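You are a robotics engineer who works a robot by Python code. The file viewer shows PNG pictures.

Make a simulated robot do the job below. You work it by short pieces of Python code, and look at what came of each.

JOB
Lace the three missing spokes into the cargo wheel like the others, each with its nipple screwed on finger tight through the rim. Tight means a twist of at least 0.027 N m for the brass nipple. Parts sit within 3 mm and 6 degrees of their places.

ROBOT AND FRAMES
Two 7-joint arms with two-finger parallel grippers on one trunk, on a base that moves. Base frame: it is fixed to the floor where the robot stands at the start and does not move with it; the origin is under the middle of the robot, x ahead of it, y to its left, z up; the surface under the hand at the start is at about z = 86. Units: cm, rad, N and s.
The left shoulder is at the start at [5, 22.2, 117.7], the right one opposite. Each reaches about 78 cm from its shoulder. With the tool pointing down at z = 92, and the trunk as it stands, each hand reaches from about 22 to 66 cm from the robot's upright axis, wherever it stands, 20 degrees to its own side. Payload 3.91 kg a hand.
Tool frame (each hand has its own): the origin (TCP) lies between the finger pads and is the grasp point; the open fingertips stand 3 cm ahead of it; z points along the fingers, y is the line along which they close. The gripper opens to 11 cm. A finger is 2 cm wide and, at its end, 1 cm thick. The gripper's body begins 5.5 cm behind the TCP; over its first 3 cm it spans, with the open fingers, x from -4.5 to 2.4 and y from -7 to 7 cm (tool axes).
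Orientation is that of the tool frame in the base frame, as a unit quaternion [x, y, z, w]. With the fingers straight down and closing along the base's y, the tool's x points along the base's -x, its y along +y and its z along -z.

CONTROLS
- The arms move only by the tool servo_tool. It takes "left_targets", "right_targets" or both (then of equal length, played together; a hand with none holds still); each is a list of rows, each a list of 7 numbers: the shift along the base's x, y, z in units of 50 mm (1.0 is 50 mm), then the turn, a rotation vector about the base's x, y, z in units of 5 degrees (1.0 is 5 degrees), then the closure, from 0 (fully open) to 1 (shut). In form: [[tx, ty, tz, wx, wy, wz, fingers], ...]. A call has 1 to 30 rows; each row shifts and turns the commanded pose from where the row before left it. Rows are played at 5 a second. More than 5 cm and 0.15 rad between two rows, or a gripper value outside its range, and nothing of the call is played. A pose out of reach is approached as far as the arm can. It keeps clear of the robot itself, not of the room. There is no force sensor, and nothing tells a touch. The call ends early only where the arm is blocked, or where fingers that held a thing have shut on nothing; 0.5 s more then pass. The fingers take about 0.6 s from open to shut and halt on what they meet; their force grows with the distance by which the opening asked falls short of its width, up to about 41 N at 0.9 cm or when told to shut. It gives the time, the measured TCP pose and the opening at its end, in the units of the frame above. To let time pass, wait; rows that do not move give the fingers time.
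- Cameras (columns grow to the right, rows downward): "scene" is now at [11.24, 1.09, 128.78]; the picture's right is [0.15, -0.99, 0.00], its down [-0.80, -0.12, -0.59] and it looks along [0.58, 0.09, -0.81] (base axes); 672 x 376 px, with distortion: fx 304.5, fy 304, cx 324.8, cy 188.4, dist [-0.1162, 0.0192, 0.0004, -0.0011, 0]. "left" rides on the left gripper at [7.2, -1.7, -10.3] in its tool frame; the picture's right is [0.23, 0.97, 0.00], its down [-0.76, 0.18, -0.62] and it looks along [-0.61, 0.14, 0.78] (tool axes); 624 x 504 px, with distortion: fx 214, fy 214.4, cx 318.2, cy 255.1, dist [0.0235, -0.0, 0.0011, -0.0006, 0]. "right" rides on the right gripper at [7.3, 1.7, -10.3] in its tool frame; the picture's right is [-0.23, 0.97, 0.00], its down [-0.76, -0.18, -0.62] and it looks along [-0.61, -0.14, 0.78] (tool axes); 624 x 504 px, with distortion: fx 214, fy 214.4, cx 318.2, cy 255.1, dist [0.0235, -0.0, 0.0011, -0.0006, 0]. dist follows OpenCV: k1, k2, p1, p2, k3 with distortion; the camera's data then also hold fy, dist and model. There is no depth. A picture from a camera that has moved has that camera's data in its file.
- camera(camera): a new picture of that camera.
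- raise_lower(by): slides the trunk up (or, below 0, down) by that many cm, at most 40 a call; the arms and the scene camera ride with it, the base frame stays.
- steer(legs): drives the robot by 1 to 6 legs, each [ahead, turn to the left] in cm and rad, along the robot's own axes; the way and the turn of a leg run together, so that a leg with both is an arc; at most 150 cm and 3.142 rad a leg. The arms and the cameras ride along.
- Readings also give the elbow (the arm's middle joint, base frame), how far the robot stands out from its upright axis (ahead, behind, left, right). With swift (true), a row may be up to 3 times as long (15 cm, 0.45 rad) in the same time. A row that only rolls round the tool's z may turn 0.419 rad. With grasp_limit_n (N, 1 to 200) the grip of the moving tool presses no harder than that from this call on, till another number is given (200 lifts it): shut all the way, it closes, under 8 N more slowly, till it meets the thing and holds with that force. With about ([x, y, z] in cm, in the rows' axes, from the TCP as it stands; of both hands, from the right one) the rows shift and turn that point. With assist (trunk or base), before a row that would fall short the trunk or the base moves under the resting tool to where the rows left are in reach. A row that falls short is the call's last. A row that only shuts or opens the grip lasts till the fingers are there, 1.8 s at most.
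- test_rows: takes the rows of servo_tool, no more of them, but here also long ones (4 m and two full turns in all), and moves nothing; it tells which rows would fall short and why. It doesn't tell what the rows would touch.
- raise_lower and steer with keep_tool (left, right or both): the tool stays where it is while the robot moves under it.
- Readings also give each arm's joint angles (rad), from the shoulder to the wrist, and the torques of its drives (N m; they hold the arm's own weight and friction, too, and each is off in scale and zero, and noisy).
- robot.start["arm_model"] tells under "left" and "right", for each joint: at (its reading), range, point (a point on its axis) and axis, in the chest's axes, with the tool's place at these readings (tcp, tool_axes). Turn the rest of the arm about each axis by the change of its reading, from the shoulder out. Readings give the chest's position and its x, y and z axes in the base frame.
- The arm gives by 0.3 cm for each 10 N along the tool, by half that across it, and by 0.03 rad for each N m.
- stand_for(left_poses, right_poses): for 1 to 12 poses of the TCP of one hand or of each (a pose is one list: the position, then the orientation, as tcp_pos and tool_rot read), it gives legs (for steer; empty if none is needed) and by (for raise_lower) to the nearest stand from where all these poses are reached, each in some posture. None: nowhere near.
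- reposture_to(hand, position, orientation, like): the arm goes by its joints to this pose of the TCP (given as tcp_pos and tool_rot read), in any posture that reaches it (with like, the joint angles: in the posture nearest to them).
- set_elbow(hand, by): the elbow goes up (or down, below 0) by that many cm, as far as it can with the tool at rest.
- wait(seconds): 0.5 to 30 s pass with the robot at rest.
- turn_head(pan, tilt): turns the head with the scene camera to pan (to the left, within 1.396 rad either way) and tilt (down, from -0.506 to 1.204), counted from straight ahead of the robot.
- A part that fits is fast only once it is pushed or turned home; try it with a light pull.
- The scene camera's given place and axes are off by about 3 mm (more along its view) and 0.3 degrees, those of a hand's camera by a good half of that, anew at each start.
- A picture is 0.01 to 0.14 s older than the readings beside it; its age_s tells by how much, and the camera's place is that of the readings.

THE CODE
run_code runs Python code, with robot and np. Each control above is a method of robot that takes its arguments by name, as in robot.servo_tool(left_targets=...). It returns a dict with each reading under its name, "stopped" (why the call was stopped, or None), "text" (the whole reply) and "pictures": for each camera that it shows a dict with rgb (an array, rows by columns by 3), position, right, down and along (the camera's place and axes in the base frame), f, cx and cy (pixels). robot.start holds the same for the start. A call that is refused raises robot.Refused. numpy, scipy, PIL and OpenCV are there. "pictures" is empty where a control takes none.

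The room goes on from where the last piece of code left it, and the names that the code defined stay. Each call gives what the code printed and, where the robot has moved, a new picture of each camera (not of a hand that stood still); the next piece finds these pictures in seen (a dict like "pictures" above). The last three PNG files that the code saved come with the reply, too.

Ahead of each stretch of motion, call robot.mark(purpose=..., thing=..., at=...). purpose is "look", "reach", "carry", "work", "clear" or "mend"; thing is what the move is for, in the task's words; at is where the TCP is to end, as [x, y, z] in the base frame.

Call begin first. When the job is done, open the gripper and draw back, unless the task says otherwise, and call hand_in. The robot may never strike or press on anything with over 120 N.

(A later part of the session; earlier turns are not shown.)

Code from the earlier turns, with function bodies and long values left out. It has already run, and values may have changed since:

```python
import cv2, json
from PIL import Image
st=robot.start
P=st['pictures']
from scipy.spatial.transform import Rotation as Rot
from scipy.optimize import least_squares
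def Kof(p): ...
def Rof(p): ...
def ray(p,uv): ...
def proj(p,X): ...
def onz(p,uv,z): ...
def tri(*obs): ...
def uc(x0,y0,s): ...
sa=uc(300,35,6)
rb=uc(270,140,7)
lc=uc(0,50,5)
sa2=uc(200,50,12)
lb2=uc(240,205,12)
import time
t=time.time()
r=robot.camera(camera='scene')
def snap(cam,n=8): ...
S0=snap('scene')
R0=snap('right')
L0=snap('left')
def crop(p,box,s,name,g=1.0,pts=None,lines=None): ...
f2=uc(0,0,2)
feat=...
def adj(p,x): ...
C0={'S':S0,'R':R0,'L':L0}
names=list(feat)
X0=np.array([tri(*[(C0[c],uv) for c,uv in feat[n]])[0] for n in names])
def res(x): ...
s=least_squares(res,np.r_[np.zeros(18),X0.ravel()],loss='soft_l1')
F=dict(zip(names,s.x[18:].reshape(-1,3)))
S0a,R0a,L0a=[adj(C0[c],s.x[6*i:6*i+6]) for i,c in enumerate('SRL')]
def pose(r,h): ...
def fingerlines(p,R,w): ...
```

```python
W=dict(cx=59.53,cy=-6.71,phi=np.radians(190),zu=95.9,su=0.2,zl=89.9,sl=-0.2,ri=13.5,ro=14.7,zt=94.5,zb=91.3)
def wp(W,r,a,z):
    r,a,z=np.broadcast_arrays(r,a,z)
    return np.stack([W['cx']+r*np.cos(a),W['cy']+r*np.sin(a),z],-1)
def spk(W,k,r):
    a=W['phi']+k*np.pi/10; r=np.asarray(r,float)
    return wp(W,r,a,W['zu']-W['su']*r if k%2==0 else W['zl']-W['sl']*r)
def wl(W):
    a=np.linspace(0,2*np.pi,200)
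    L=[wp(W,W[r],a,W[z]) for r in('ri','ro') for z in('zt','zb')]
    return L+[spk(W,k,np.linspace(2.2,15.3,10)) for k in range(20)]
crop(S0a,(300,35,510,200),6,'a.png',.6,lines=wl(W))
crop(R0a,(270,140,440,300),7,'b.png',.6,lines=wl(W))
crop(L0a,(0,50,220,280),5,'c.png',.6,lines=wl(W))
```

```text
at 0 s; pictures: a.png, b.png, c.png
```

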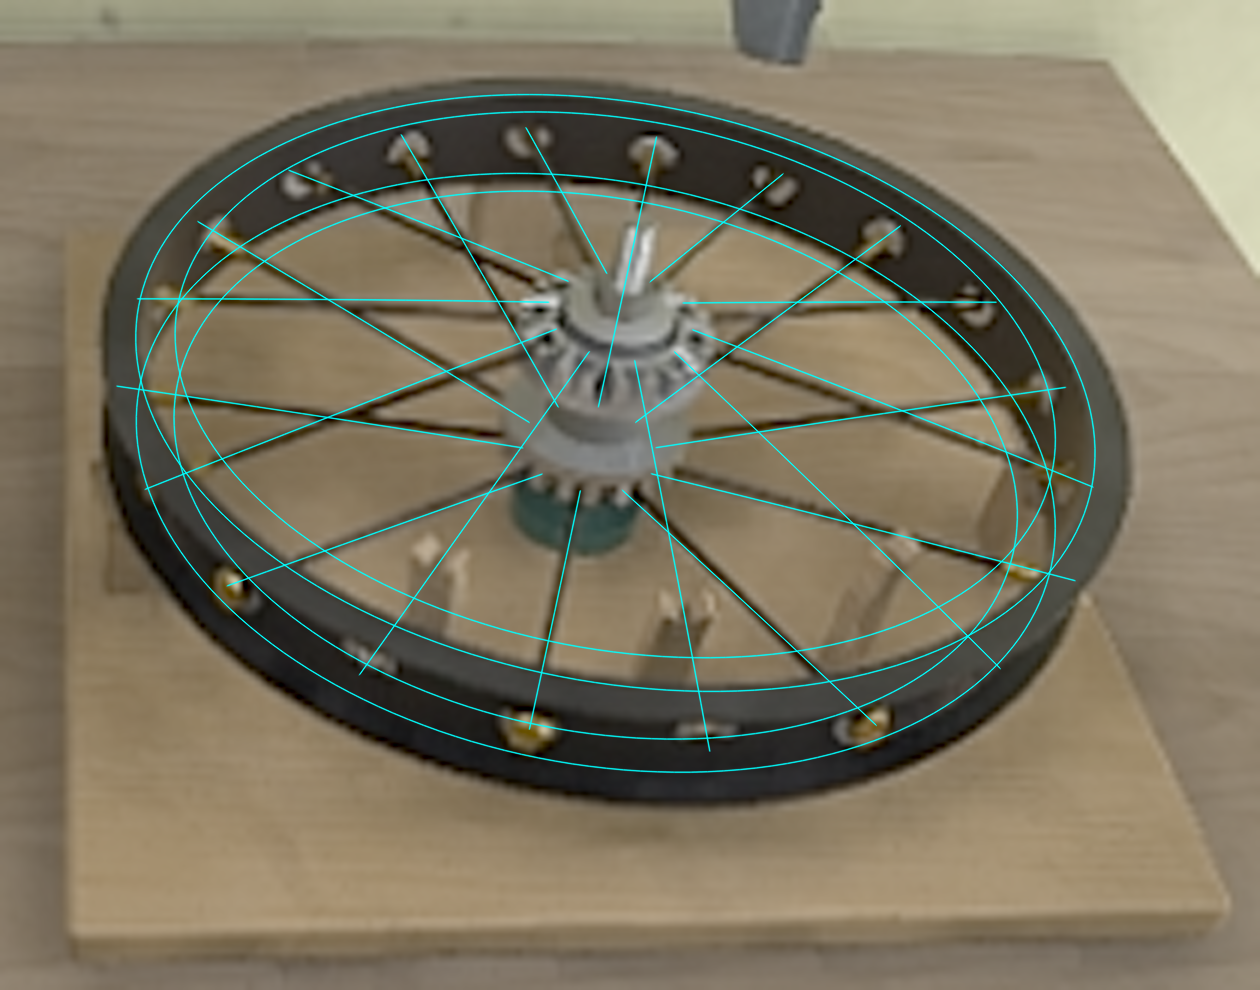

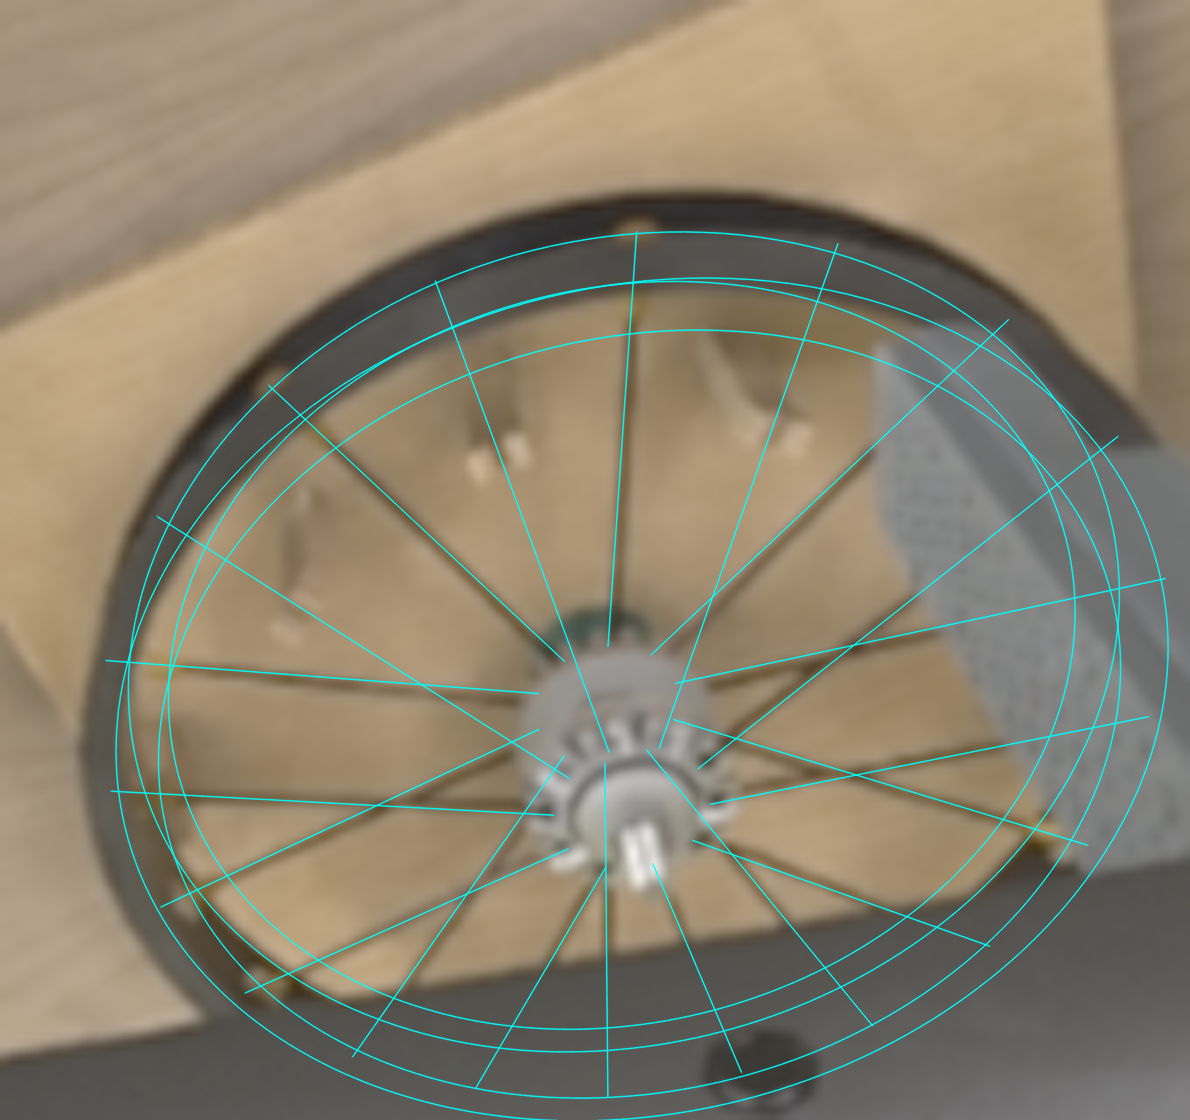

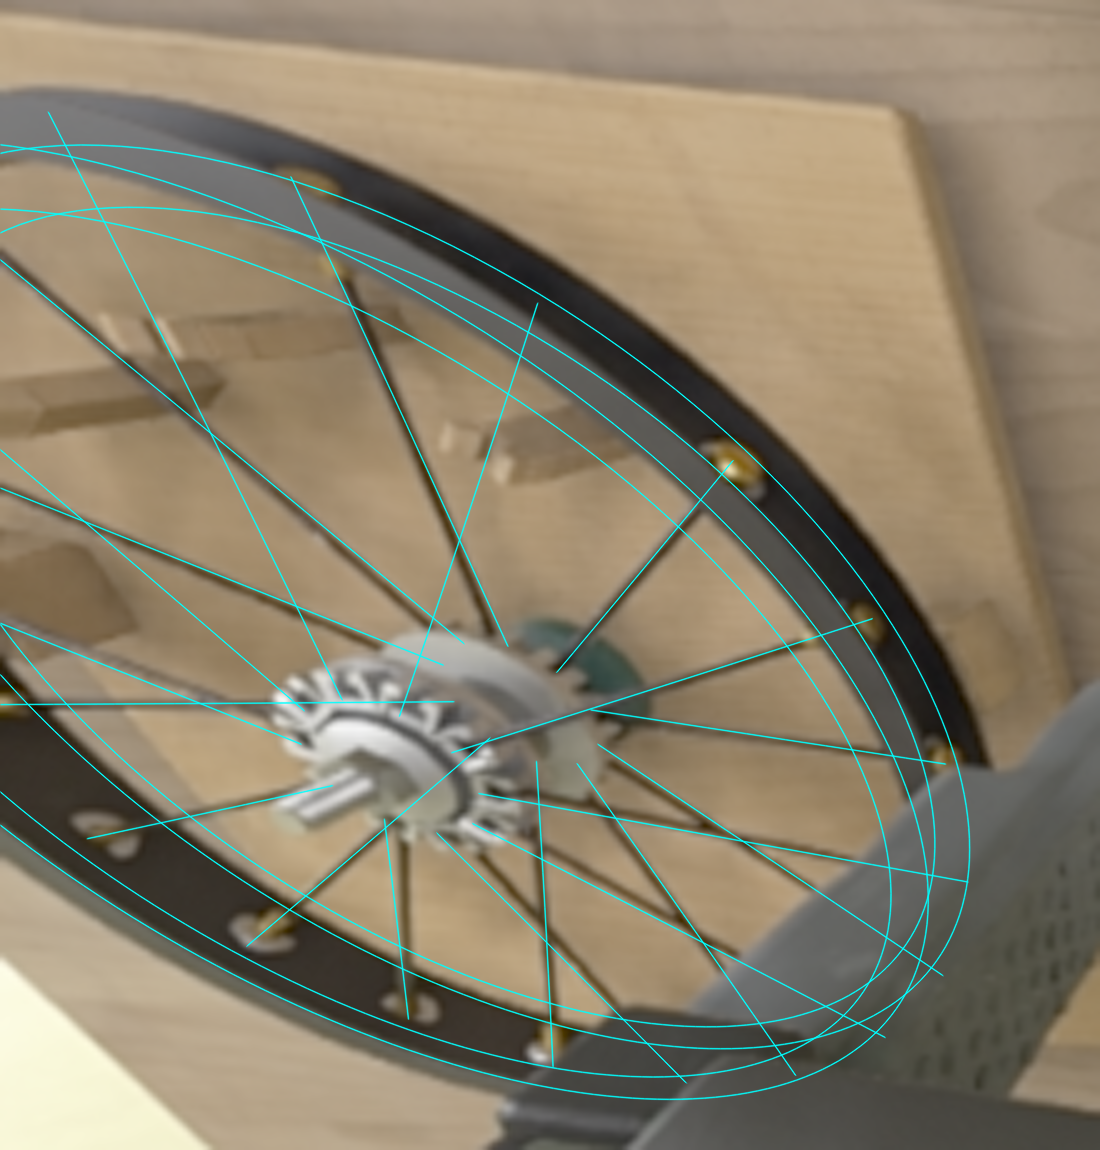

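```python
from scipy.ndimage import map_coordinates, gaussian_filter1d
def gray(p):
    if 'g' not in p:
        a=p.get('f32',p['rgb']).astype(float); p['g']=a[...,0]*.6+a[...,1]*.4
    return p['g']
def woodness(p,uv):
    a=p.get('f32',p['rgb']).astype(np.float32)
    c=[map_coordinates(a[...,i],[uv[:,1],uv[:,0]],order=1,cval=0) for i in range(3)]
    return (c[0]>45)&(c[0]>1.22*c[2])&(c[0]<3.2*c[2])
def prof(p,uv,n,t):
    q=uv[:,None,:]+n[:,None,:]*t[None,:,None]
    return map_coordinates(gray(p),[q[...,1],q[...,0]],order=3,mode='nearest')
def nrm(p,X,X2):
    uv=proj(p,X); t=proj(p,X2)-uv; t/=np.linalg.norm(t,axis=1)[:,None]; return uv,np.stack([-t[:,1],t[:,0]],1)
def infront(p,X):
    c=(X-p['position'])@Rof(p).T; return (c[:,2]>1)&(np.hypot(c[:,0],c[:,1])<1.9*c[:,2])
def findline(p,X,X2,rng,dia=.3,chk=True):
    uv,n=nrm(p,X,X2); d=np.linalg.norm(X-p['position'],axis=1); ok=infront(p,X)
    ax=(X2-X); s_=np.cross(ax,X-p['position']); s_/=np.linalg.norm(s_,axis=1)[:,None]
    w=np.clip(np.abs(((proj(p,X+s_*dia/2)-uv)*n).sum(1)),.1,8)
    t=np.arange(-rng-14,rng+14.01,.1); pr=prof(p,uv,n,t); out=uv.copy()
    for i in range(len(X)):
        if not ok[i]: continue
        sg=max(.7,w[i]*.9); r=gaussian_filter1d(pr[i],sg*10,order=2)*(sg*10)**2
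        m=np.abs(t)<=rng; j=np.argmax(np.where(m,r,-1e9)); out[i]=uv[i]+n[i]*t[j]
        e=int((w[i]+2.2)*10); a,b=pr[i,j-e],pr[i,j+e]
        ok[i]=abs(t[j])<rng-.15 and pr[i,j]<.8*min(a,b) and abs(a-b)<.2*max(a,b)
    if chk: ok&=woodness(p,out+n*(w[:,None]+2.5))&woodness(p,out-n*(w[:,None]+2.5))
    return out,n,ok
def findedge(p,X,X2,Xin,rng):
    uv,n=nrm(p,X,X2); sg=np.sign(((uv-proj(p,Xin))*n).sum(1)); n=n*sg[:,None]
    t=np.arange(-rng-5,rng+5.01,.1); pr=prof(p,uv,n,t); r=gaussian_filter1d(pr,6,axis=1,order=1)
    j=np.argmax(np.where(np.abs(t)<=rng,r,-1e9),1); out=uv+n*t[j][:,None]; i=np.arange(len(X))
    ok=infront(p,X)&(np.abs(t[j])<rng-.15)&woodness(p,out+3*n)&(pr[i,j-25]<.72*pr[i,j+25])
    return out,n,ok
PRESENT=[k for k in range(20) if k not in(0,2,18)]
CIRC=[('ri','zt'),('ri','zb'),('ro','zt'),('ro','zb')]
def measure(p,W,rng):
    o=[]
    rr=np.arange(4.,12.8,.5)
    K=np.repeat(PRESENT,len(rr)); Rr=np.tile(rr,len(PRESENT))
    uv,n,ok=findline(p,spkv(W,K,Rr),spkv(W,K,Rr+.1),rng); o.append(('s',K[ok],Rr[ok],uv[ok],n[ok]))
    a=np.arange(0,360,3)*np.pi/180
    mid=wp(W,(W['ri']+W['ro'])/2,a,(W['zt']+W['zb'])/2)
    for r,z in CIRC:
        X=wp(W,W[r],a,W[z]); X2=wp(W,W[r],a+.01,W[z])
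        v=p['position']-X; vr=v[:,0]*np.cos(a)+v[:,1]*np.sin(a); vr=vr/np.linalg.norm(v,axis=1)
        sil=(vr*(1 if r=='ro' else -1))*(np.sign(v[:,2])*(1 if z=='zt' else -1))<-.03
        uv,n,ok=findedge(p,X,X2,mid,rng); ok&=sil; o.append(('c',(r,z),a[ok],uv[ok],n[ok]))
    return o
def spkv(W,K,r):
    return wp(W,r,W['phi']+K*np.pi/10,np.where(K%2==0,W['zu']-W['su']*r,W['zl']-W['sl']*r))
def wres(p,W,o,eb=0.):
    R=[]
    for m in o:
        if len(m[2])==0: continue
        if m[0]=='s': R.append(((proj(p,spkv(W,m[1],m[2]))-m[3])*m[4]).sum(1))
        else: R.append(.7*(((proj(p,wp(W,W[m[1][0]],m[2],W[m[1][1]]))-m[3])*m[4]).sum(1)+eb))
    return np.concatenate(R)
W.update(ri=14.4,ro=15.7,zt=94.6,zb=91.,zu=95.2,su=.15,zl=90.4,sl=-.15)
WK=list(W); xc=s.x[:18].copy(); XF=s.x[18:].copy()
for rng in(3,2,1.5):
    O={c:measure(adj(C0[c],xc[6*i:6*i+6]),W,rng) for i,c in enumerate('SRL')}
    def res2(x):
        Wn=dict(zip(WK,x[:len(WK)])); y=x[len(WK):]
        return np.concatenate([res(y)]+[wres(adj(C0[c],y[6*i:6*i+6]),Wn,O[c])/.4 for i,c in enumerate('SRL')])
    s2=least_squares(res2,np.r_[[W[k] for k in WK],xc,XF],loss='soft_l1')
    W=dict(zip(WK,s2.x[:len(WK)])); xc=s2.x[len(WK):][:18]; XF=s2.x[len(WK)+18:]
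    print({k:round(float(v),3) for k,v in W.items()},np.sqrt(np.mean(s2.fun**2))*.4,len(s2.fun))
print(xc.reshape(3,6)); F=dict(zip(names,XF.reshape(-1,3)))
for n in F: print(n,F[n],np.hypot(F[n][0]-W['cx'],F[n][1]-W['cy']).round(2))
S0a,R0a,L0a=[adj(C0[c],xc[6*i:6*i+6]) for i,c in enumerate('SRL')]
crop(S0a,(300,35,510,200),6,'a.png',.5,lines=wl(W))
crop(L0a,(0,50,220,280),5,'c.png',.5,lines=wl(W))
crop(S0a,(325,120,485,175),8,'b.png',.4)
```

```text
{'cx': 59.592, 'cy': -6.584, 'phi': 3.315, 'zu': 95.312, 'su': 0.15, 'zl': 90.553, 'sl': -0.148, 'ri': 14.53, 'ro': 15.735, 'zt': 94.727, 'zb': 91.138} 0.33643543294163836 1119
{'cx': 59.603, 'cy': -6.589, 'phi': 3.315, 'zu': 95.323, 'su': 0.15, 'zl': 90.572, 'sl': -0.147, 'ri': 14.546, 'ro': 15.737, 'zt': 94.749, 'zb': 91.159} 0.2253546291739447 1101
{'cx': 59.606, 'cy': -6.596, 'phi': 3.315, 'zu': 95.321, 'su': 0.15, 'zl': 90.565, 'sl': -0.147, 'ri': 14.55, 'ro': 15.744, 'zt': 94.743, 'zb': 91.159} 0.1958283174942806 1097
[[ 0.068 -0.293 -0.249 -0.004  0.002 -0.004]
 [-0.035  0.057  0.408  0.005 -0.002  0.   ]
 [ 0.005  0.039 -0.107  0.002 -0.002  0.001]]
axle [59.522 -6.614 98.938] 0.09
bc1 [39.958  7.081 87.691] 23.94
bc2 [ 45.622 -25.808  88.132] 23.76
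tc1 [24.884 50.62  85.541] 66.93
tc2 [ 41.275 -43.283  85.972] 41.01
tc3 [ 99.819 -33.213  86.01 ] 48.22
nA [48.713  3.916 92.83 ] 15.14
nB [44.611 -4.533 92.701] 15.14
nC [ 45.814 -13.527  93.352] 15.44
p1 [49.629 -1.822 94.129] 11.06
p2 [48.652 -8.553 94.264] 11.13
p3 [ 51.923 -14.559  94.274] 11.06
n1 [60.162 30.141 88.506] 36.74
n2 [60.938 25.381 88.597] 32.01
n3 [61.776 20.694 88.66 ] 27.38
h1 [74.923 32.777 88.553] 42.25
h2 [75.621 28.011 88.66 ] 38.13
h3 [76.776 22.852 88.566] 34.09
t1 [63.176 30.66  88.512] 37.43
t2 [64.03  25.964 88.468] 32.86
t3 [65.042 20.774 88.49 ] 27.91
y1 [57.582 32.887 86.814] 39.54
y2 [60.28  17.229 86.726] 23.84
at 0 s; pictures: a.png, c.png, b.png
```

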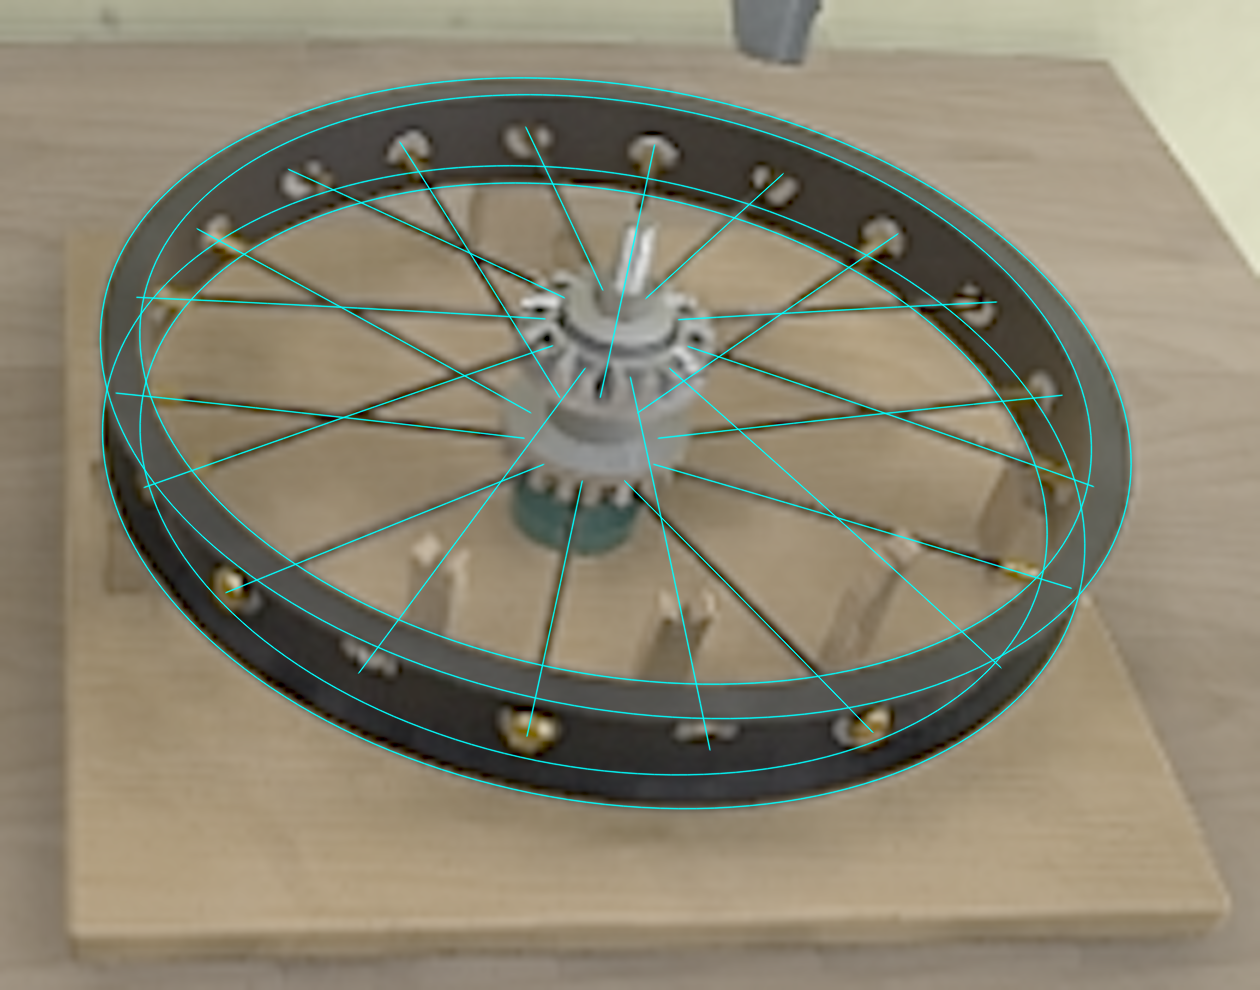

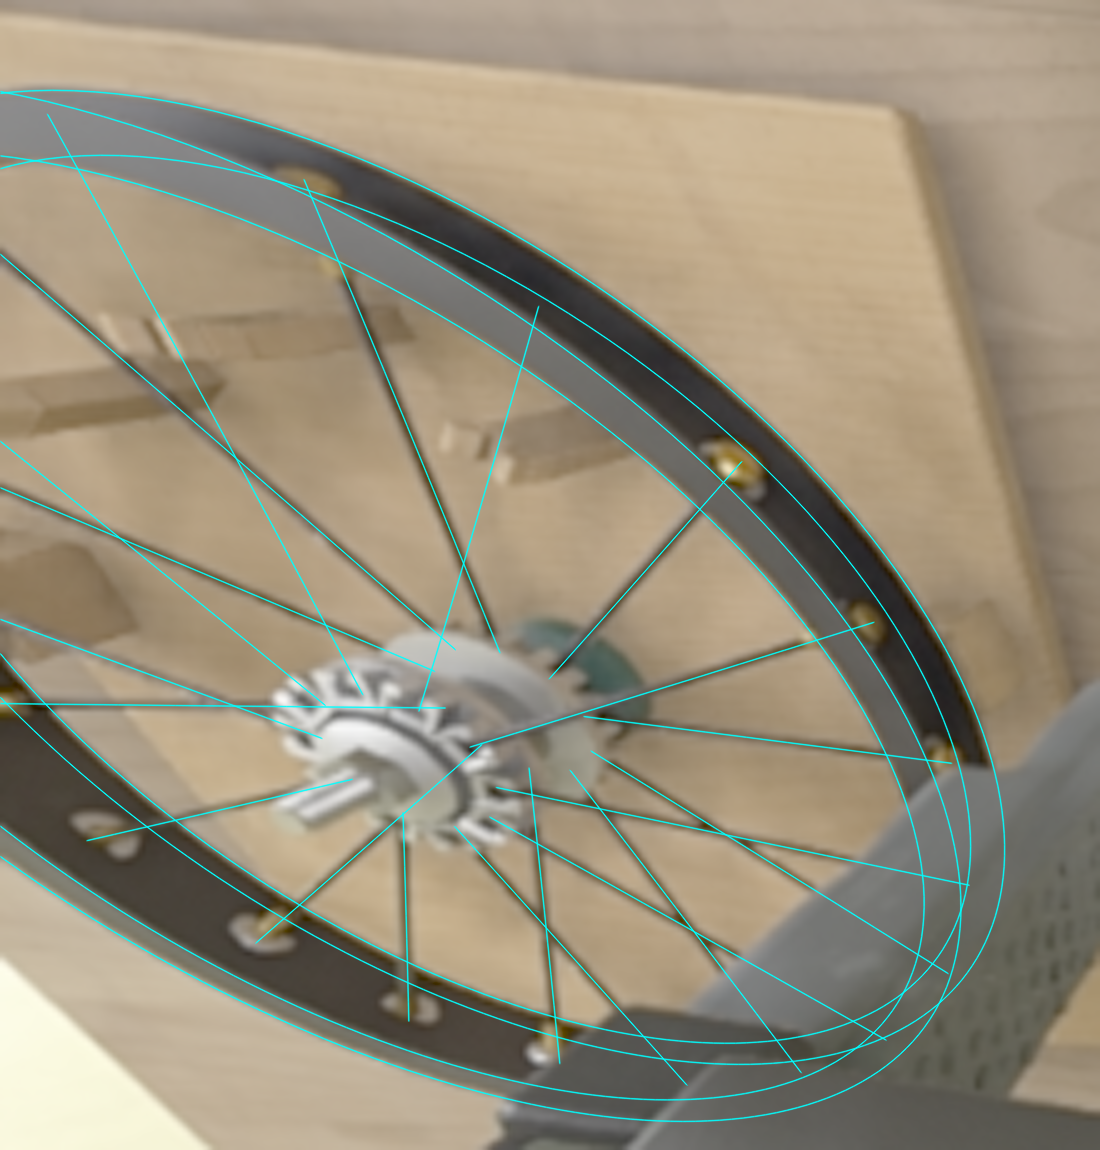

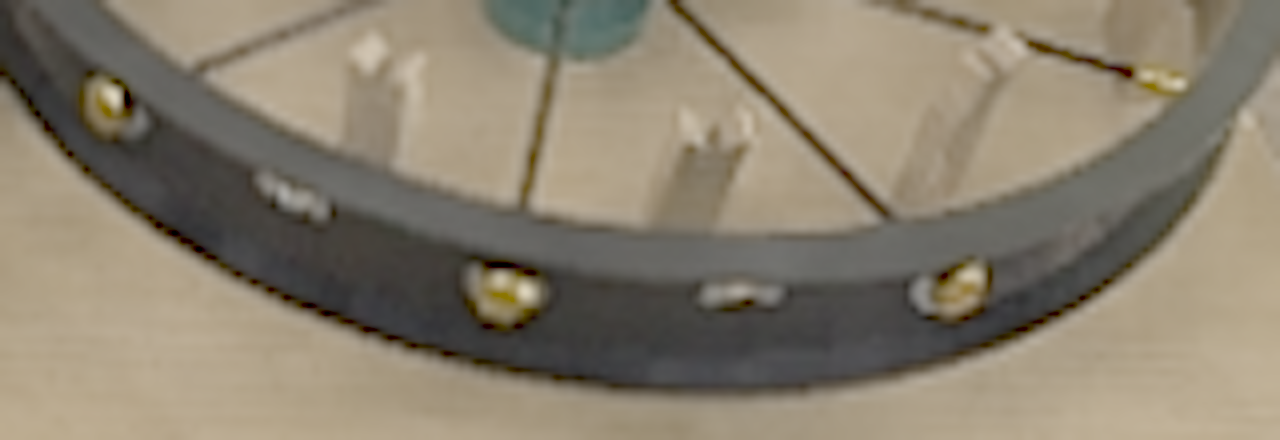

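```python
AM=st['arm_model']
def rod(a,t):
    Kx=np.array([[0,-a[2],a[1]],[a[2],0,-a[0]],[-a[1],a[0],0]]); return np.eye(3)+np.sin(t)*Kx+(1-np.cos(t))*Kx@Kx
AMn={h:{k:np.array(v,float) for k,v in AM[h].items()} for h in AM}
for h in AMn: AMn[h]['axis']/=np.linalg.norm(AMn[h]['axis'],axis=1)[:,None]
def fk(h,q):
    m=AMn[h]; R=np.eye(3); t=np.zeros(3); pts=[];axs=[]
    for i in range(7):
        pts.append(R@m['point'][i]+t); axs.append(R@m['axis'][i])
        Ri=rod(m['axis'][i],q[i]-m['at'][i]); ti=m['point'][i]-Ri@m['point'][i]
        t=R@ti+t; R=R@Ri
    return R@m['tcp']+t, R@m['tool_axes'].T, np.array(pts),np.array(axs)
def ik(h,p,Rm,q0,it=80,center=.05):
    m=AMn[h]; lo,hi=m['range'].T; q=np.array(q0,float)
    for k in range(it):
        t,R,pts,axs=fk(h,q); e=np.r_[(p-t)/20,Rot.from_matrix(Rm@R.T).as_rotvec()]
        J=np.vstack([np.cross(axs,t-pts).T/20,axs.T]); Jp=J.T@np.linalg.inv(J@J.T+1e-3*np.eye(6))
        u=(q-(lo+hi)/2)/((hi-lo)/2); g=-u**5*center*4 if k<it-8 else 0*u
        d=Jp@e+(np.eye(7)-Jp@J)@g; d*=min(1,.4/(np.abs(d).max()+1e-9)); q=np.clip(q+d,lo,hi)
        if center==0 and np.linalg.norm(e)<1e-4: break
    return q,np.linalg.norm(e),np.minimum(q-lo,hi-q).min()
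def ori(head,pitch,roll=0):
    # tool z along heading, pitched down by pitch (deg); tool x up/forward at roll 0
    h,p=np.radians([head,pitch]); z=np.array([np.cos(h)*np.cos(p),np.sin(h)*np.cos(p),-np.sin(p)])
    x=np.array([np.cos(h)*np.sin(p),np.sin(h)*np.sin(p),np.cos(p)])
    return Rot.from_matrix(np.c_[x,np.cross(z,x),z])*Rot.from_rotvec([0,0,np.radians(roll)])
rs=np.random.RandomState(0)
def sols(h,p,R,base=(0,0,0,117.63),n=10):
    B=Rot.from_rotvec([0,0,base[2]]); c=np.array([base[0],base[1],base[3]]); pl=B.inv().apply(np.array(p)-c); Rl=(B.inv()*R).as_matrix()
    lo,hi=AMn[h]['range'].T; out=[]
    for i in range(n):
        q,e,mg=ik(h,pl,Rl,AMn[h]['at'] if i==0 else rs.uniform(lo,hi))
        if e<2e-3 and all(np.abs(q-o[1]).max()>.6 for o in out): out.append((round(mg,2),q,B.apply(fk(h,q)[2][3])+c))
    return out
for h in('left','right'): print(fk(h,st[h+'_joint angles'])[0]+st['chest position'],st[h+'_tcp_pos'])
print('feet',onz(S0a,(213,334),0),onz(S0a,(385,331),0),'chair',onz(S0a,(458,335),0),onz(S0a,(524,312),0),'thing',onz(S0a,(280,365),10))
def show(t,h,p,R,base=(0,0,0,117.63)):
    print(t,h,np.round(p,1))
    for o in sols(h,p,R,base): print('    ',o)
for roll in(0,180):
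    R=ori(10,60,roll); show('pick%d'%roll,'left',np.array([70.5,21.8,88.5])-2.4*R.apply([0,0,1]),R,(0,0,0,110))
    for k in(-2,0,2):
        R=ori(10+18*k,51.5,roll); show('place%d'%k,'left',spk(W,k,8.5)-2.4*R.apply([0,0,1]),R,(0,0,0,110))
```

```text
[ 43.646  27.837 117.019] [43.59, 27.82, 117.08]
[ 38.999 -10.65  117.932] [38.98, -10.82, 118.14]
feet [25.997 47.517  0.   ] [ 37.619 -20.089   0.   ] chair [ 39.369 -49.753   0.   ] [ 51.516 -79.953   0.   ] thing [18.855 17.214 10.   ]
pick0 left [69.3 21.6 90.6]
     (np.float64(0.77), array([ 1.535,  0.372, -1.615,  0.842, -1.902,  1.098,  0.739]), array([ 33.436,  31.17 , 108.882]))
     (np.float64(0.02), array([ 1.281, -0.386,  0.952,  0.841,  2.193,  1.227, -0.154]), array([ 32.352,  12.539, 103.064]))
     (np.float64(0.58), array([ 1.482,  0.371, -1.483,  0.841,  1.137, -1.146, -2.425]), array([ 33.369,  31.141, 107.639]))
place-2 left [50.6 -2.2 95.9]
     (np.float64(0.73), array([ 1.652,  0.368, -1.637,  1.782, -2.093,  1.16 ,  1.097]), array([ 33.414,  31.048, 112.16 ]))
     (np.float64(0.73), array([ 1.624,  0.369, -1.605,  1.781,  1.034, -1.183, -2.06 ]), array([ 33.45 ,  31.08 , 111.442]))
place0 left [49.8 -8.3 95.9]
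     (np.float64(0.33), array([ 1.661, -0.068, -1.643,  1.451,  1.003, -1.591, -1.439]), array([ 34.453,  18.202, 112.521]))
place2 left [ 52.7 -13.8  95.9]
pick180 left [69.3 21.6 90.6]
     (np.float64(0.61), array([ 1.571,  0.369, -1.705,  0.842, -1.831,  1.065, -2.391]), array([ 33.479,  31.101, 109.727]))
place-2 left [50.6 -2.2 95.9]
     (np.float64(0.59), array([ 1.324,  0.329, -1.26 ,  1.782,  0.851, -1.421,  0.904]), array([ 33.059,  30.041, 103.557]))
place0 left [49.8 -8.3 95.9]
     (np.float64(0.33), array([ 1.727, -0.075, -1.714,  1.451,  1.077, -1.533,  1.737]), array([ 34.219,  18.002, 114.291]))
place2 left [ 52.7 -13.8  95.9]
at 0 s; pictures: none, as the robot has not moved
```

```python
QL=np.array([1.5,.4,-1.6,1.2,-1.9,1.2,.7]); QL2=np.array([1.5,.4,-1.6,1.2,1.1,-1.2,-2.])
def best(h,p,R,base,seeds):
    B=Rot.from_rotvec([0,0,base[2]]); c=np.array([base[0],base[1],base[3]]); pl=B.inv().apply(np.array(p)-c); Rl=(B.inv()*R).as_matrix()
    o=[]
    for q0 in seeds:
        q,e,mg=ik(h,pl,Rl,q0,it=50); o.append(round(float(mg),2) if e<3e-3 else -1)
    return o
def tcp_for(tip,R,d): return np.array(tip)-d*R.apply([0,0,1])
for bx,hd,bz in[(8,0,117.6),(12,0,117.6),(8,-10,117.6),(12,-10,117.6),(5,-20,117.6),(8,-20,117.6),(0,-25,117.6),(0,-35,117.6)]:
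    b=(bx,0,np.radians(hd),bz); o=[]
    for tilt in(0,15):
        o=[]
        R=ori(10,90-tilt)
        for X in([70.9,21.8,88.5],[69,31.7,88.5]): o.append(best('left',tcp_for(X,R,2.4),R,b,[QL,QL2]))
        for k in(-2,0,2):
            R=ori(10+18*k,81.5-tilt); o.append(best('left',tcp_for(spk(W,k,8.3),R,2.4),R,b,[QL,QL2]))
        print(bx,hd,tilt,o)
ps=[]
R=ori(10,90)
for X in([70.9,21.8,88.5],[69,31.7,88.5]): ps.append(list(tcp_for(X,R,2.4))+list(R.as_quat()))
for k in(-2,0,2):
    R=ori(10+18*k,81.5); ps.append(list(tcp_for(spk(W,k,8.3),R,2.4))+list(R.as_quat()))
print(robot.stand_for(left_poses=np.array(ps).tolist())['text'])
```

```text
8 0 0 [[0.3, 0.21], [0.54, 0.16], [0.6, 0.61], [0.37, 0.38], [0.11, 0.12]]
8 0 15 [[0.79, 0.62], [0.81, 0.47], [0.66, 0.66], [0.34, 0.35], [-1, 0.0]]
12 0 0 [[0.59, 0.5], [0.59, 0.36], [0.62, 0.62], [0.38, 0.39], [0.15, 0.16]]
12 0 15 [[0.77, 0.73], [0.79, 0.6], [0.51, 0.52], [0.33, 0.34], [0.02, 0.03]]
8 -10 0 [[0.59, 0.47], [0.59, 0.32], [0.64, 0.6], [0.6, 0.54], [0.37, 0.38]]
8 -10 15 [[0.77, 0.74], [0.8, 0.56], [0.49, 0.49], [0.54, 0.51], [0.23, 0.24]]
12 -10 0 [[0.6, 0.56], [0.6, 0.45], [0.57, 0.58], [0.59, 0.54], [0.38, 0.39]]
12 -10 15 [[0.75, 0.72], [0.79, 0.66], [0.36, 0.36], [0.51, 0.51], [0.23, 0.24]]
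5 -20 0 [[0.59, 0.46], [0.6, 0.29], [0.61, 0.58], [0.57, 0.52], [0.51, 0.46]]
5 -20 15 [[0.78, 0.72], [0.83, 0.53], [0.43, 0.43], [0.52, 0.49], [0.41, 0.37]]
8 -20 0 [[0.6, 0.56], [0.6, 0.39], [0.54, 0.54], [0.57, 0.52], [0.52, 0.46]]
8 -20 15 [[0.76, 0.75], [0.83, 0.61], [0.33, 0.33], [0.51, 0.48], [0.41, 0.37]]
0 -25 0 [[0.49, 0.23], [0.54, 0.09], [0.61, 0.58], [0.56, 0.51], [0.5, 0.44]]
0 -25 15 [[0.8, 0.58], [0.85, 0.39], [0.52, 0.53], [0.53, 0.48], [0.41, 0.37]]
0 -35 0 [[0.6, 0.35], [0.62, 0.16], [0.57, 0.55], [0.52, 0.49], [0.48, 0.44]]
0 -35 15 [[0.83, 0.63], [0.92, 0.41], [0.37, 0.37], [0.46, 0.43], [0.38, 0.36]]
legs: [[0.0, -1.571], [-15.0, 0.0], [0.0, 0.524]]
by: 0.0
at 0 s; pictures: scene
```

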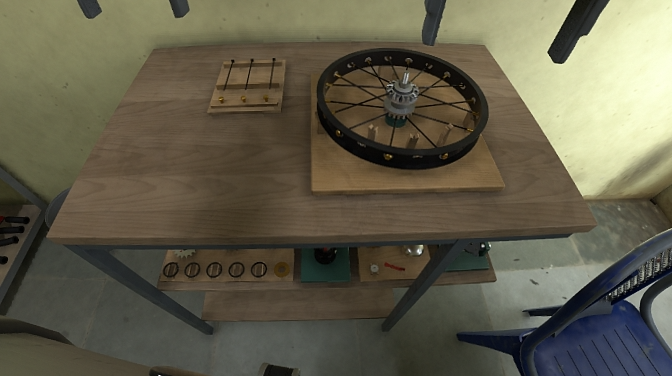

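```python
def axin(W,k):
    d=spk(W,k,2.)-spk(W,k,15.); return d/np.linalg.norm(d)
def nippose(k,al,roll,r=15.1):
    R=Rot.from_rotvec(axin(W,k)*np.radians(roll))*ori(10+18*k,al-8.5); return tcp_for(spk(W,k,r),R,2.7),R
QR=np.array([1.0,.6,-1.2,1.7,-1.,1.2,-2.]); QR2=np.array([1.0,.6,-1.2,1.7,2.,-1.2,1.])
def anyb(h,p,R,b):
    o=sols(h,p,R,b,n=6); return max([float(x[0]) for x in o]+[-1])
for h,bx,hd in[('left',5,-20),('left',0,-35),('left',10,-10),('right',10,25),('right',5,35),('right',0,45)]:
    b=(bx,0,np.radians(hd),120)
    print(h,bx,hd,'pick',[anyb(h,tcp_for(F[n],ori(10,90),2.7),ori(10,90),b[:3]+(114,)) for n in('n1','n2','n3')],{al:[anyb(h,*nippose(k,al,0),b) for k in(-2,0,2)] for al in(0,25,53)})
```

```text
left 5 -20 pick [0.53, 0.47, 0.47] {0: [0.43, 0.33, -1], 25: [0.05, 0.22, -1], 53: [0.02, 0.32, -1]}
left 0 -35 pick [0.74, 0.65, 0.54] {0: [0.4, -1, -1], 25: [0.08, 0.3, -1], 53: [-1, 0.27, 0.21]}
left 10 -10 pick [0.31, 0.52, 0.11] {0: [0.44, -1, -1], 25: [0.13, 0.2, -1], 53: [-1, 0.17, -1]}
right 10 25 pick [-1, 0.26, 0.49] {0: [-1, 0.33, 0.52], 25: [0.25, -1, 0.21], 53: [0.12, -1, -1]}
right 5 35 pick [-1, 0.53, 0.48] {0: [0.33, 0.32, 0.37], 25: [0.27, -1, -1], 53: [0.19, -1, 0.08]}
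right 0 45 pick [-1, 0.47, 0.48] {0: [0.4, 0.33, 0.3], 25: [0.34, -1, 0.42], 53: [0.14, -1, 0.22]}
at 0 s; pictures: none, as the robot has not moved
```

```python
robot.mark(purpose='reach',thing='first spoke on the tray',at=[70.7,21.8,91.0])
r=robot.steer(legs=[[0,-0.58]],keep_tool='left'); print(r['text'])
r=robot.turn_head(pan=0.68,tilt=0.75); print(r['text']); last=r
```

```text
clock: 3.6
left_tcp_pos: [43.61, 27.78, 117.11]
left_tool_rot: [0.002, 1.0, -0.001, 0.002]
left_grip_width: 10.97
left_joint angles: [0.051, 1.831, 0.4, 1.899, 1.981, -1.89, 0.782]
left_joint torques: [5.15, 10.26, 4.89, -2.11, -0.01, -0.02, 0.03]
left_elbow: [23.26, 45.91, 126.17]
right_tcp_pos: [33.11, -23.16, 118.15]
right_tool_rot: [0.172, 0.985, 0.002, 0.001]
right_grip_width: 10.99
right_joint angles: [2.239, 0.555, -1.763, 1.745, -0.988, 1.646, -1.979]
right_joint torques: [9.91, -0.96, 5.49, -3.09, 0.06, -0.13, 0.06]
right_elbow: [12.25, -43.14, 133.93]
trunk travel left (down, up): [-41.9, 6.3]
robot x, y, heading: [0.36, -0.16, -0.338]
stands out: [43.4, 29.3, 57.5, 42.6]
chest position: [0.04, 0.02, 117.63]
chest axes: [[0.9419, -0.336, 0.0], [0.336, 0.9419, -0.0002], [0.0, 0.0001, 1.0]]
head pan, tilt: [0.15, 0.941]
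cut short: leg 1
clock: 4.9
left_tcp_pos: [43.58, 27.77, 117.17]
left_tool_rot: [0.002, 1.0, -0.001, 0.002]
left_grip_width: 10.97
left_joint angles: [0.049, 1.833, 0.4, 1.899, 1.983, -1.888, 0.782]
left_joint torques: [4.84, 10.07, 5.54, -2.19, -0.05, 0.05, -0.02]
left_elbow: [22.95, 45.7, 126.31]
right_tcp_pos: [33.1, -23.2, 118.14]
right_tool_rot: [0.173, 0.985, 0.002, 0.0]
right_grip_width: 10.99
right_joint angles: [2.239, 0.557, -1.763, 1.745, -0.988, 1.646, -1.979]
right_joint torques: [10.66, -0.02, 5.37, -3.12, 0.0, -0.05, 0.05]
right_elbow: [12.16, -42.98, 133.88]
trunk travel left (down, up): [-41.9, 6.3]
robot x, y, heading: [0.36, -0.16, -0.338]
stands out: [43.4, 29.3, 57.4, 42.6]
chest position: [0.04, 0.01, 117.63]
chest axes: [[0.9418, -0.3361, 0.0], [0.3361, 0.9418, 0.0], [0.0, 0.0, 1.0]]
head pan, tilt: [0.679, 0.75]
at 5 s; pictures: scene, right
```

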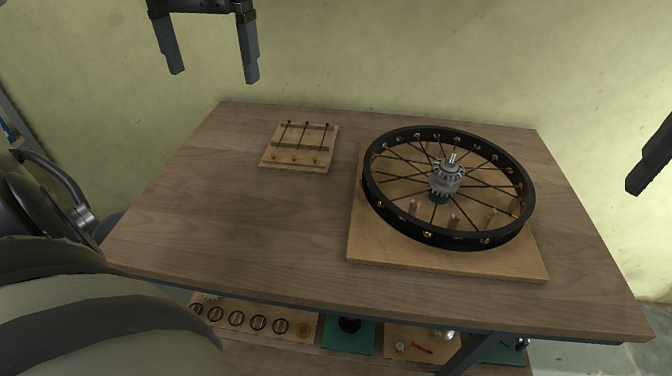

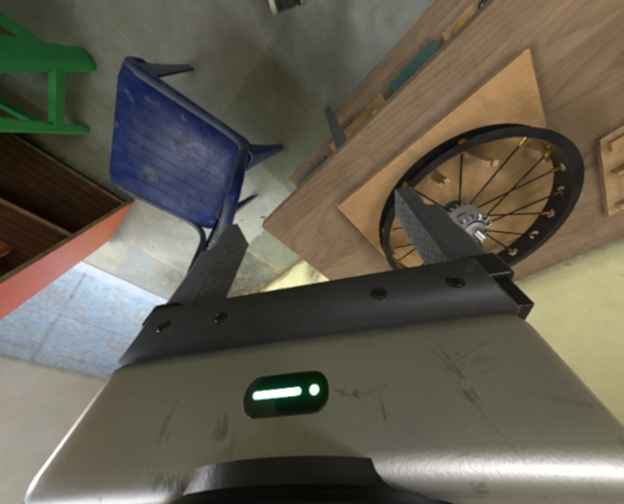

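```python
def basepose(r):
    a=np.array(r['chest axes']); c=r['chest position']; return (c[0],c[1],np.arctan2(a[0][1],a[0][0]),c[2])
b=basepose(last); print(b)
tilt=12; Rp=ori(10,90-tilt)
for X in([70.9,21.8,88.5],[69.8,27,88.5],[69,31.7,88.5]): show('pick','left',tcp_for(X,Rp,2.3),Rp,b)
for k in(-2,0,2):
    R=ori(10+18*k,81.5-tilt); show('pl','left',tcp_for(spk(W,k,8.3),R,2.3),R,b)
def fkw(h,q,b):
    B=Rot.from_rotvec([0,0,b[2]]); c=np.array([b[0],b[1],b[3]]); t,R,pts,_=fk(h,q); return B.apply(t)+c,B*Rot.from_matrix(R),B.apply(pts)+c
hov=tcp_for([70.9,21.8,88.5],Rp,2.3+6)
q0=np.array(last['left_joint angles'])
for o in sols('left',hov,Rp,b,n=14):
    print(o); print(np.array([fkw('left',q0+(o[1]-q0)*t,b)[0] for t in np.linspace(0,1,7)]).round(1).tolist())
p0,Rc=pose(last,'left')
for sg in(1,-1):
    Rm=Rot.from_rotvec([0,0,sg*np.pi/2])*Rc
    rows=[list((hov-p0)/10)+list((Rm*Rc.inv()).as_rotvec(degrees=True)/5)+[.5],list((hov-p0)/10)+list((Rp*Rm.inv()).as_rotvec(degrees=True)/5)+[.7]]
    print(sg,robot.test_rows(left_targets=rows)['text'])
```

```text
(0.04, 0.01, np.float64(-0.3427817722127061), 117.63)
pick left [70.4 21.7 90.7]
     (np.float64(0.46), array([ 1.335,  0.785, -1.401,  0.852,  1.326, -1.288, -2.542]), array([ 39.449,  30.398, 112.704]))
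     (np.float64(0.36), array([ 1.459, -0.045,  1.687,  0.852,  1.641,  1.206, -0.314]), array([ 40.325,   9.921, 114.059]))
     (np.float64(0.75), array([ 1.371,  0.789, -1.485,  0.852, -1.759,  1.262,  0.606]), array([ 39.545,  30.43 , 113.347]))
     (np.float64(0.17), array([ 1.403, -0.048,  1.559,  0.852, -1.378, -1.264,  2.836]), array([ 40.113,   9.921, 112.665]))
pick left [69.3 26.9 90.7]
     (np.float64(0.77), array([ 1.369,  0.916, -1.509,  0.915, -1.717,  1.237,  0.541]), array([ 37.957,  33.843, 113.793]))
     (np.float64(0.42), array([ 1.471,  0.023,  1.719,  0.914,  1.654,  1.205, -0.451]), array([ 40.93 ,  11.847, 114.363]))
pick left [68.5 31.6 90.7]
     (np.float64(0.3), array([ 1.272,  0.995, -1.335,  0.911,  1.365, -1.268, -2.702]), array([ 36.439,  35.992, 112.811]))
     (np.float64(0.77), array([ 1.32 ,  1.   , -1.433,  0.912, -1.723,  1.24 ,  0.446]), array([ 36.536,  36.033, 113.491]))
pl left [51.4 -2.6 96.2]
     (np.float64(0.66), array([ 1.5  ,  0.731, -1.601,  1.852, -1.954,  1.327,  1.06 ]), array([ 40.466,  28.69 , 115.895]))
     (np.float64(0.63), array([ 1.423,  0.73 , -1.504,  1.851,  1.15 , -1.382, -2.105]), array([ 40.311,  28.72 , 114.284]))
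pl left [50.6 -8.2 96.2]
     (np.float64(0.52), array([ 1.608,  0.405, -1.735,  1.636,  1.242, -1.489, -1.356]), array([ 42.041,  19.143, 118.339]))
     (np.float64(0.58), array([ 1.674,  0.393, -1.821,  1.637, -1.844,  1.428,  1.805]), array([ 41.951,  18.831, 120.028]))
pl left [ 53.3 -13.1  96.2]
     (np.float64(0.13), array([ 1.326,  0.058, -1.271,  1.088,  0.9  , -1.877, -1.096]), array([ 39.54 ,   9.292, 110.984]))
(np.float64(0.53), array([ 1.439,  0.864, -1.407,  1.011,  1.336, -1.413, -2.475]), array([ 38.882,  32.413, 115.205]))
[[43.6, 27.8, 117.0], [47.7, 31.4, 112.8], [51.8, 32.5, 107.1], [55.9, 30.9, 101.4], [60.0, 27.6, 96.9], [64.3, 23.9, 95.0], [69.2, 21.5, 96.6]]
(np.float64(0.66), array([ 1.54 ,  0.869, -1.606,  1.012, -1.688,  1.346,  0.679]), array([ 38.957,  32.464, 116.913]))
[[43.6, 27.8, 117.0], [59.1, 35.3, 116.2], [69.0, 40.5, 118.6], [74.2, 34.4, 120.0], [74.5, 20.2, 114.5], [70.9, 12.8, 102.1], [69.2, 21.5, 96.6]]
(np.float64(0.24), array([ 1.492, -0.124,  1.512,  1.012, -1.402, -1.375,  2.766]), array([ 39.618,   7.673, 115.39 ]))
[[43.6, 27.8, 117.0], [52.3, 36.8, 124.7], [55.1, 50.3, 126.5], [56.8, 59.0, 116.9], [61.2, 55.0, 103.0], [66.4, 40.0, 94.9], [69.2, 21.5, 96.6]]
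(np.float64(0.28), array([ 1.6  , -0.119,  1.725,  1.011,  1.544,  1.264, -0.383]), array([ 39.743,   7.767, 118.196]))
[[43.6, 27.8, 117.0], [51.4, 26.6, 132.7], [48.8, 41.8, 148.3], [44.0, 64.3, 142.9], [49.8, 72.2, 119.1], [63.5, 54.3, 98.8], [69.2, 21.5, 96.6]]
1 left hand would fall short: row 2 (row 2: joint 2, 7 at its end (1 is at the shoulder); short by 5.0 cm and 0.524 rad; another posture of the arm reaches the last pose; with assist the robot looks for a place from which the rows are in reach)
-1 every row is in reach
at 5 s; pictures: scene
```

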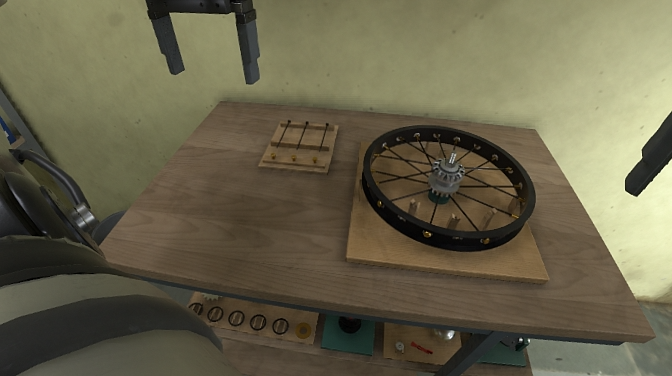

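```python
CMD={h:list(pose(last,h)) for h in('left','right')}; GR={'left':0.,'right':0.}; LOG=[]
def gw(w): return float(np.clip(1-w/11.,0,1))
def mkrows(h,ps,Rs,gs,start=None):
    p,R=start or CMD[h]; rows=[]
    for pi,Ri,g in zip(ps,Rs,gs):
        rows.append([float(x) for x in np.r_[(pi-p)/5,(Ri*R.inv()).as_rotvec(degrees=True)/5,g]]); p,R=pi,Ri
    return rows
def test(h,wps):
    return robot.test_rows(**{h+'_targets':mkrows(h,[np.array(w[0]) for w in wps],[w[1] for w in wps],[GR[h]]*len(wps))})['text']
def plan(h,wps,v=3.,wv=.13,smooth=True):
    # wps: (p,R[,grip[,speed]]); corners are rounded by a short moving average
    p,R=CMD[h]; g=GR[h]; ps=[p];Rs=[R];gs=[g]
    for w in wps:
        p2=np.array(w[0],float);R2=w[1];g2=w[2] if len(w)>2 and w[2] is not None else g; vv=w[3] if len(w)>3 else v
        rv=(R2*R.inv()).as_rotvec(); n=max(1,int(np.ceil(max(np.linalg.norm(p2-p)/vv,np.linalg.norm(rv)/wv))))
        for i in range(1,n+1):
            t=i/n; ps.append(p+(p2-p)*t);Rs.append(Rot.from_rotvec(rv*t)*R);gs.append(g+(g2-g)*t)
        p,R,g=p2,R2,g2
    if smooth and len(ps)>3:
        ps=[ps[0]]+ps+[ps[-1]]*2; Rs=[Rs[0]]+Rs+[Rs[-1]]*2; gs=[gs[0]]+gs+[gs[-1]]*2
        I=range(1,len(ps)-1)
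        return [(ps[i-1]+ps[i]+ps[i+1])/3 for i in I],[Rot.concatenate(Rs[i-1:i+2]).mean() for i in I],[gs[i+1] for i in I]
    return ps[1:],Rs[1:],gs[1:]
def play(h,ps,Rs,gs,quiet=False,**kw):
    global last
    for i in range(0,len(ps),30):
        rows=mkrows(h,ps[i:i+30],Rs[i:i+30],gs[i:i+30])
        r=robot.servo_tool(**{h+'_targets':rows},**kw); last=r
        j=min(i+30,len(ps))-1; CMD[h]=[ps[j],Rs[j]]; GR[h]=gs[j]
        p,R=pose(r,h); LOG.append((h,ps[j],Rs[j],{k:v for k,v in r.items() if k!='pictures'}))
        if r['stopped']: print('STOPPED',r['text']); return r
    if not quiet: print(h,'t',r['clock'],'pos',p,'err',p-ps[-1],(R*Rs[-1].inv()).as_rotvec(degrees=True).round(2),'w',r[h+'_grip_width'],'q',r[h+'_joint angles'],'tq',r[h+'_joint torques'],'chest',r['chest position'])
    return r
def go(h,wps,v=3.,wv=.13,smooth=True,**kw): return play(h,*plan(h,wps,v,wv,smooth),**kw)
UP=np.array([0,0,1.])
for tilt in(0,6,12):
    Rp=ori(10,90-tilt); p0,Rc=CMD['left']; Rm=Rot.from_rotvec([0,0,-np.radians(85)])*Rc
    hov=tcp_for([70.9,21.8,88.5],Rp,2.3+4); w=[((p0+hov)/2,Rm),(hov,Rp)]
    for X,k in zip(([70.9,21.8,88.5],[69.8,27,88.5],[69,31.7,88.5]),(0,2,-2)):
        R=ori(10+18*k,81.5-tilt); a=tcp_for(X,Rp,2.3); c=tcp_for(spk(W,k,8.3),R,2.3)
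        w+=[(a+10*UP,Rp),(a,Rp),(a+10*UP,Rp),(c+5*UP,R),(c,R),(c+5*UP,R)]
    print(tilt,test('left',w))
S1=snap('scene',2); R1=snap('right',6); S1['rd']=R1['rd']=last; S0['rd']=R0['rd']=L0['rd']=st
```

```text
0 left hand would fall short: row 2, 3, 4, 5, 6, 7, 8, 9, 10, 11, 12, 13, 14, 15, 16, 17, 19, 20 (row 2: joint 1, 2 at its end (1 is at the shoulder); short by 4.9 cm and 0.384 rad; another posture of the arm reaches the last pose; with assist the robot looks for a place from which the rows are in reach)
6 left hand would fall short: row 2, 3, 4, 5, 6, 7, 8, 9, 10, 11, 12, 13, 14, 15, 16, 17, 19 (row 2: joint 1, 2 at its end (1 is at the shoulder); short by 2.8 cm and 0.209 rad; another posture of the arm reaches the last pose; with assist the robot looks for a place from which the rows are in reach)
12 left hand would fall short: row 2, 4, 5, 6, 7, 8, 9, 10, 12, 13, 14, 15, 16 (row 2: joint 1, 2 at its end (1 is at the shoulder); short by 0.4 cm and 0.017 rad; another posture of the arm reaches the last pose; with assist the robot looks for a place from which the rows are in reach)
at 5 s; pictures: scene
```

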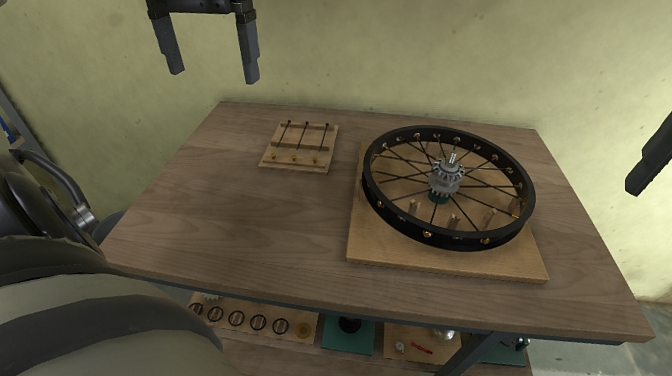

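```python
tilt=8; Rp=ori(10,90-tilt)
hov=tcp_for([70.9,21.8,88.5],Rp,2.3+6)
robot.mark(purpose='reach',thing='first spoke on the tray',at=hov.tolist())
r=robot.reposture_to(hand='left',position=hov.tolist(),orientation=Rp.as_quat().tolist(),like=[1.44,0.8,-1.41,0.9,1.34,-1.45,-2.5]); print(r['text']); last=r
CMD['left']=[hov,Rp]; print(hov,pose(r,'left')[0]-hov,(pose(r,'left')[1]*Rp.inv()).as_rotvec(degrees=True))
def look(cam,n=8):
    p=snap(cam,n if cam!='scene' else 2); p['rd']={k:v for k,v in last.items() if k!='pictures'}; p['cam']=cam; p['cmd']={h:list(CMD[h]) for h in CMD}; return p
L2=look('left'); S2=look('scene')
crop(L2,(160,60,460,300),4,'a.png',.7,pts=[F[n] for n in('h1','h2','h3','t1','t2','t3','n1','n2','n3')])
```

```text
clock: 9.3
left_tcp_pos: [69.75, 21.65, 96.7]
left_tool_rot: [0.994, 0.086, 0.069, -0.005]
left_grip_width: 10.97
left_joint angles: [1.412, 0.782, -1.304, 0.843, 1.312, -1.491, -2.581]
left_joint torques: [13.42, 1.32, 5.01, 0.47, -0.1, 0.23, -0.04]
left_elbow: [40.11, 30.08, 114.83]
right_tcp_pos: [33.1, -23.2, 118.13]
right_tool_rot: [0.173, 0.985, 0.002, 0.0]
right_grip_width: 10.99
right_joint angles: [2.234, 0.559, -1.759, 1.749, -0.991, 1.644, -1.976]
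right_joint torques: [10.64, -0.29, 5.39, -2.9, 0.0, -0.08, 0.08]
right_elbow: [12.16, -42.98, 133.88]
trunk travel left (down, up): [-41.9, 6.3]
robot x, y, heading: [0.36, -0.16, -0.338]
stands out: [65.0, 29.3, 50.6, 42.7]
chest position: [-0.04, -0.06, 117.77]
chest axes: [[0.9418, -0.3361, 0.0], [0.3361, 0.9418, 0.0], [0.0, 0.0, 1.0]]
head pan, tilt: [0.679, 0.75]
[69.762 21.599 96.719] [-0.012  0.051 -0.019] [-0.12   0.048 -0.118]
at 9 s; pictures: scene, left, a.png
```

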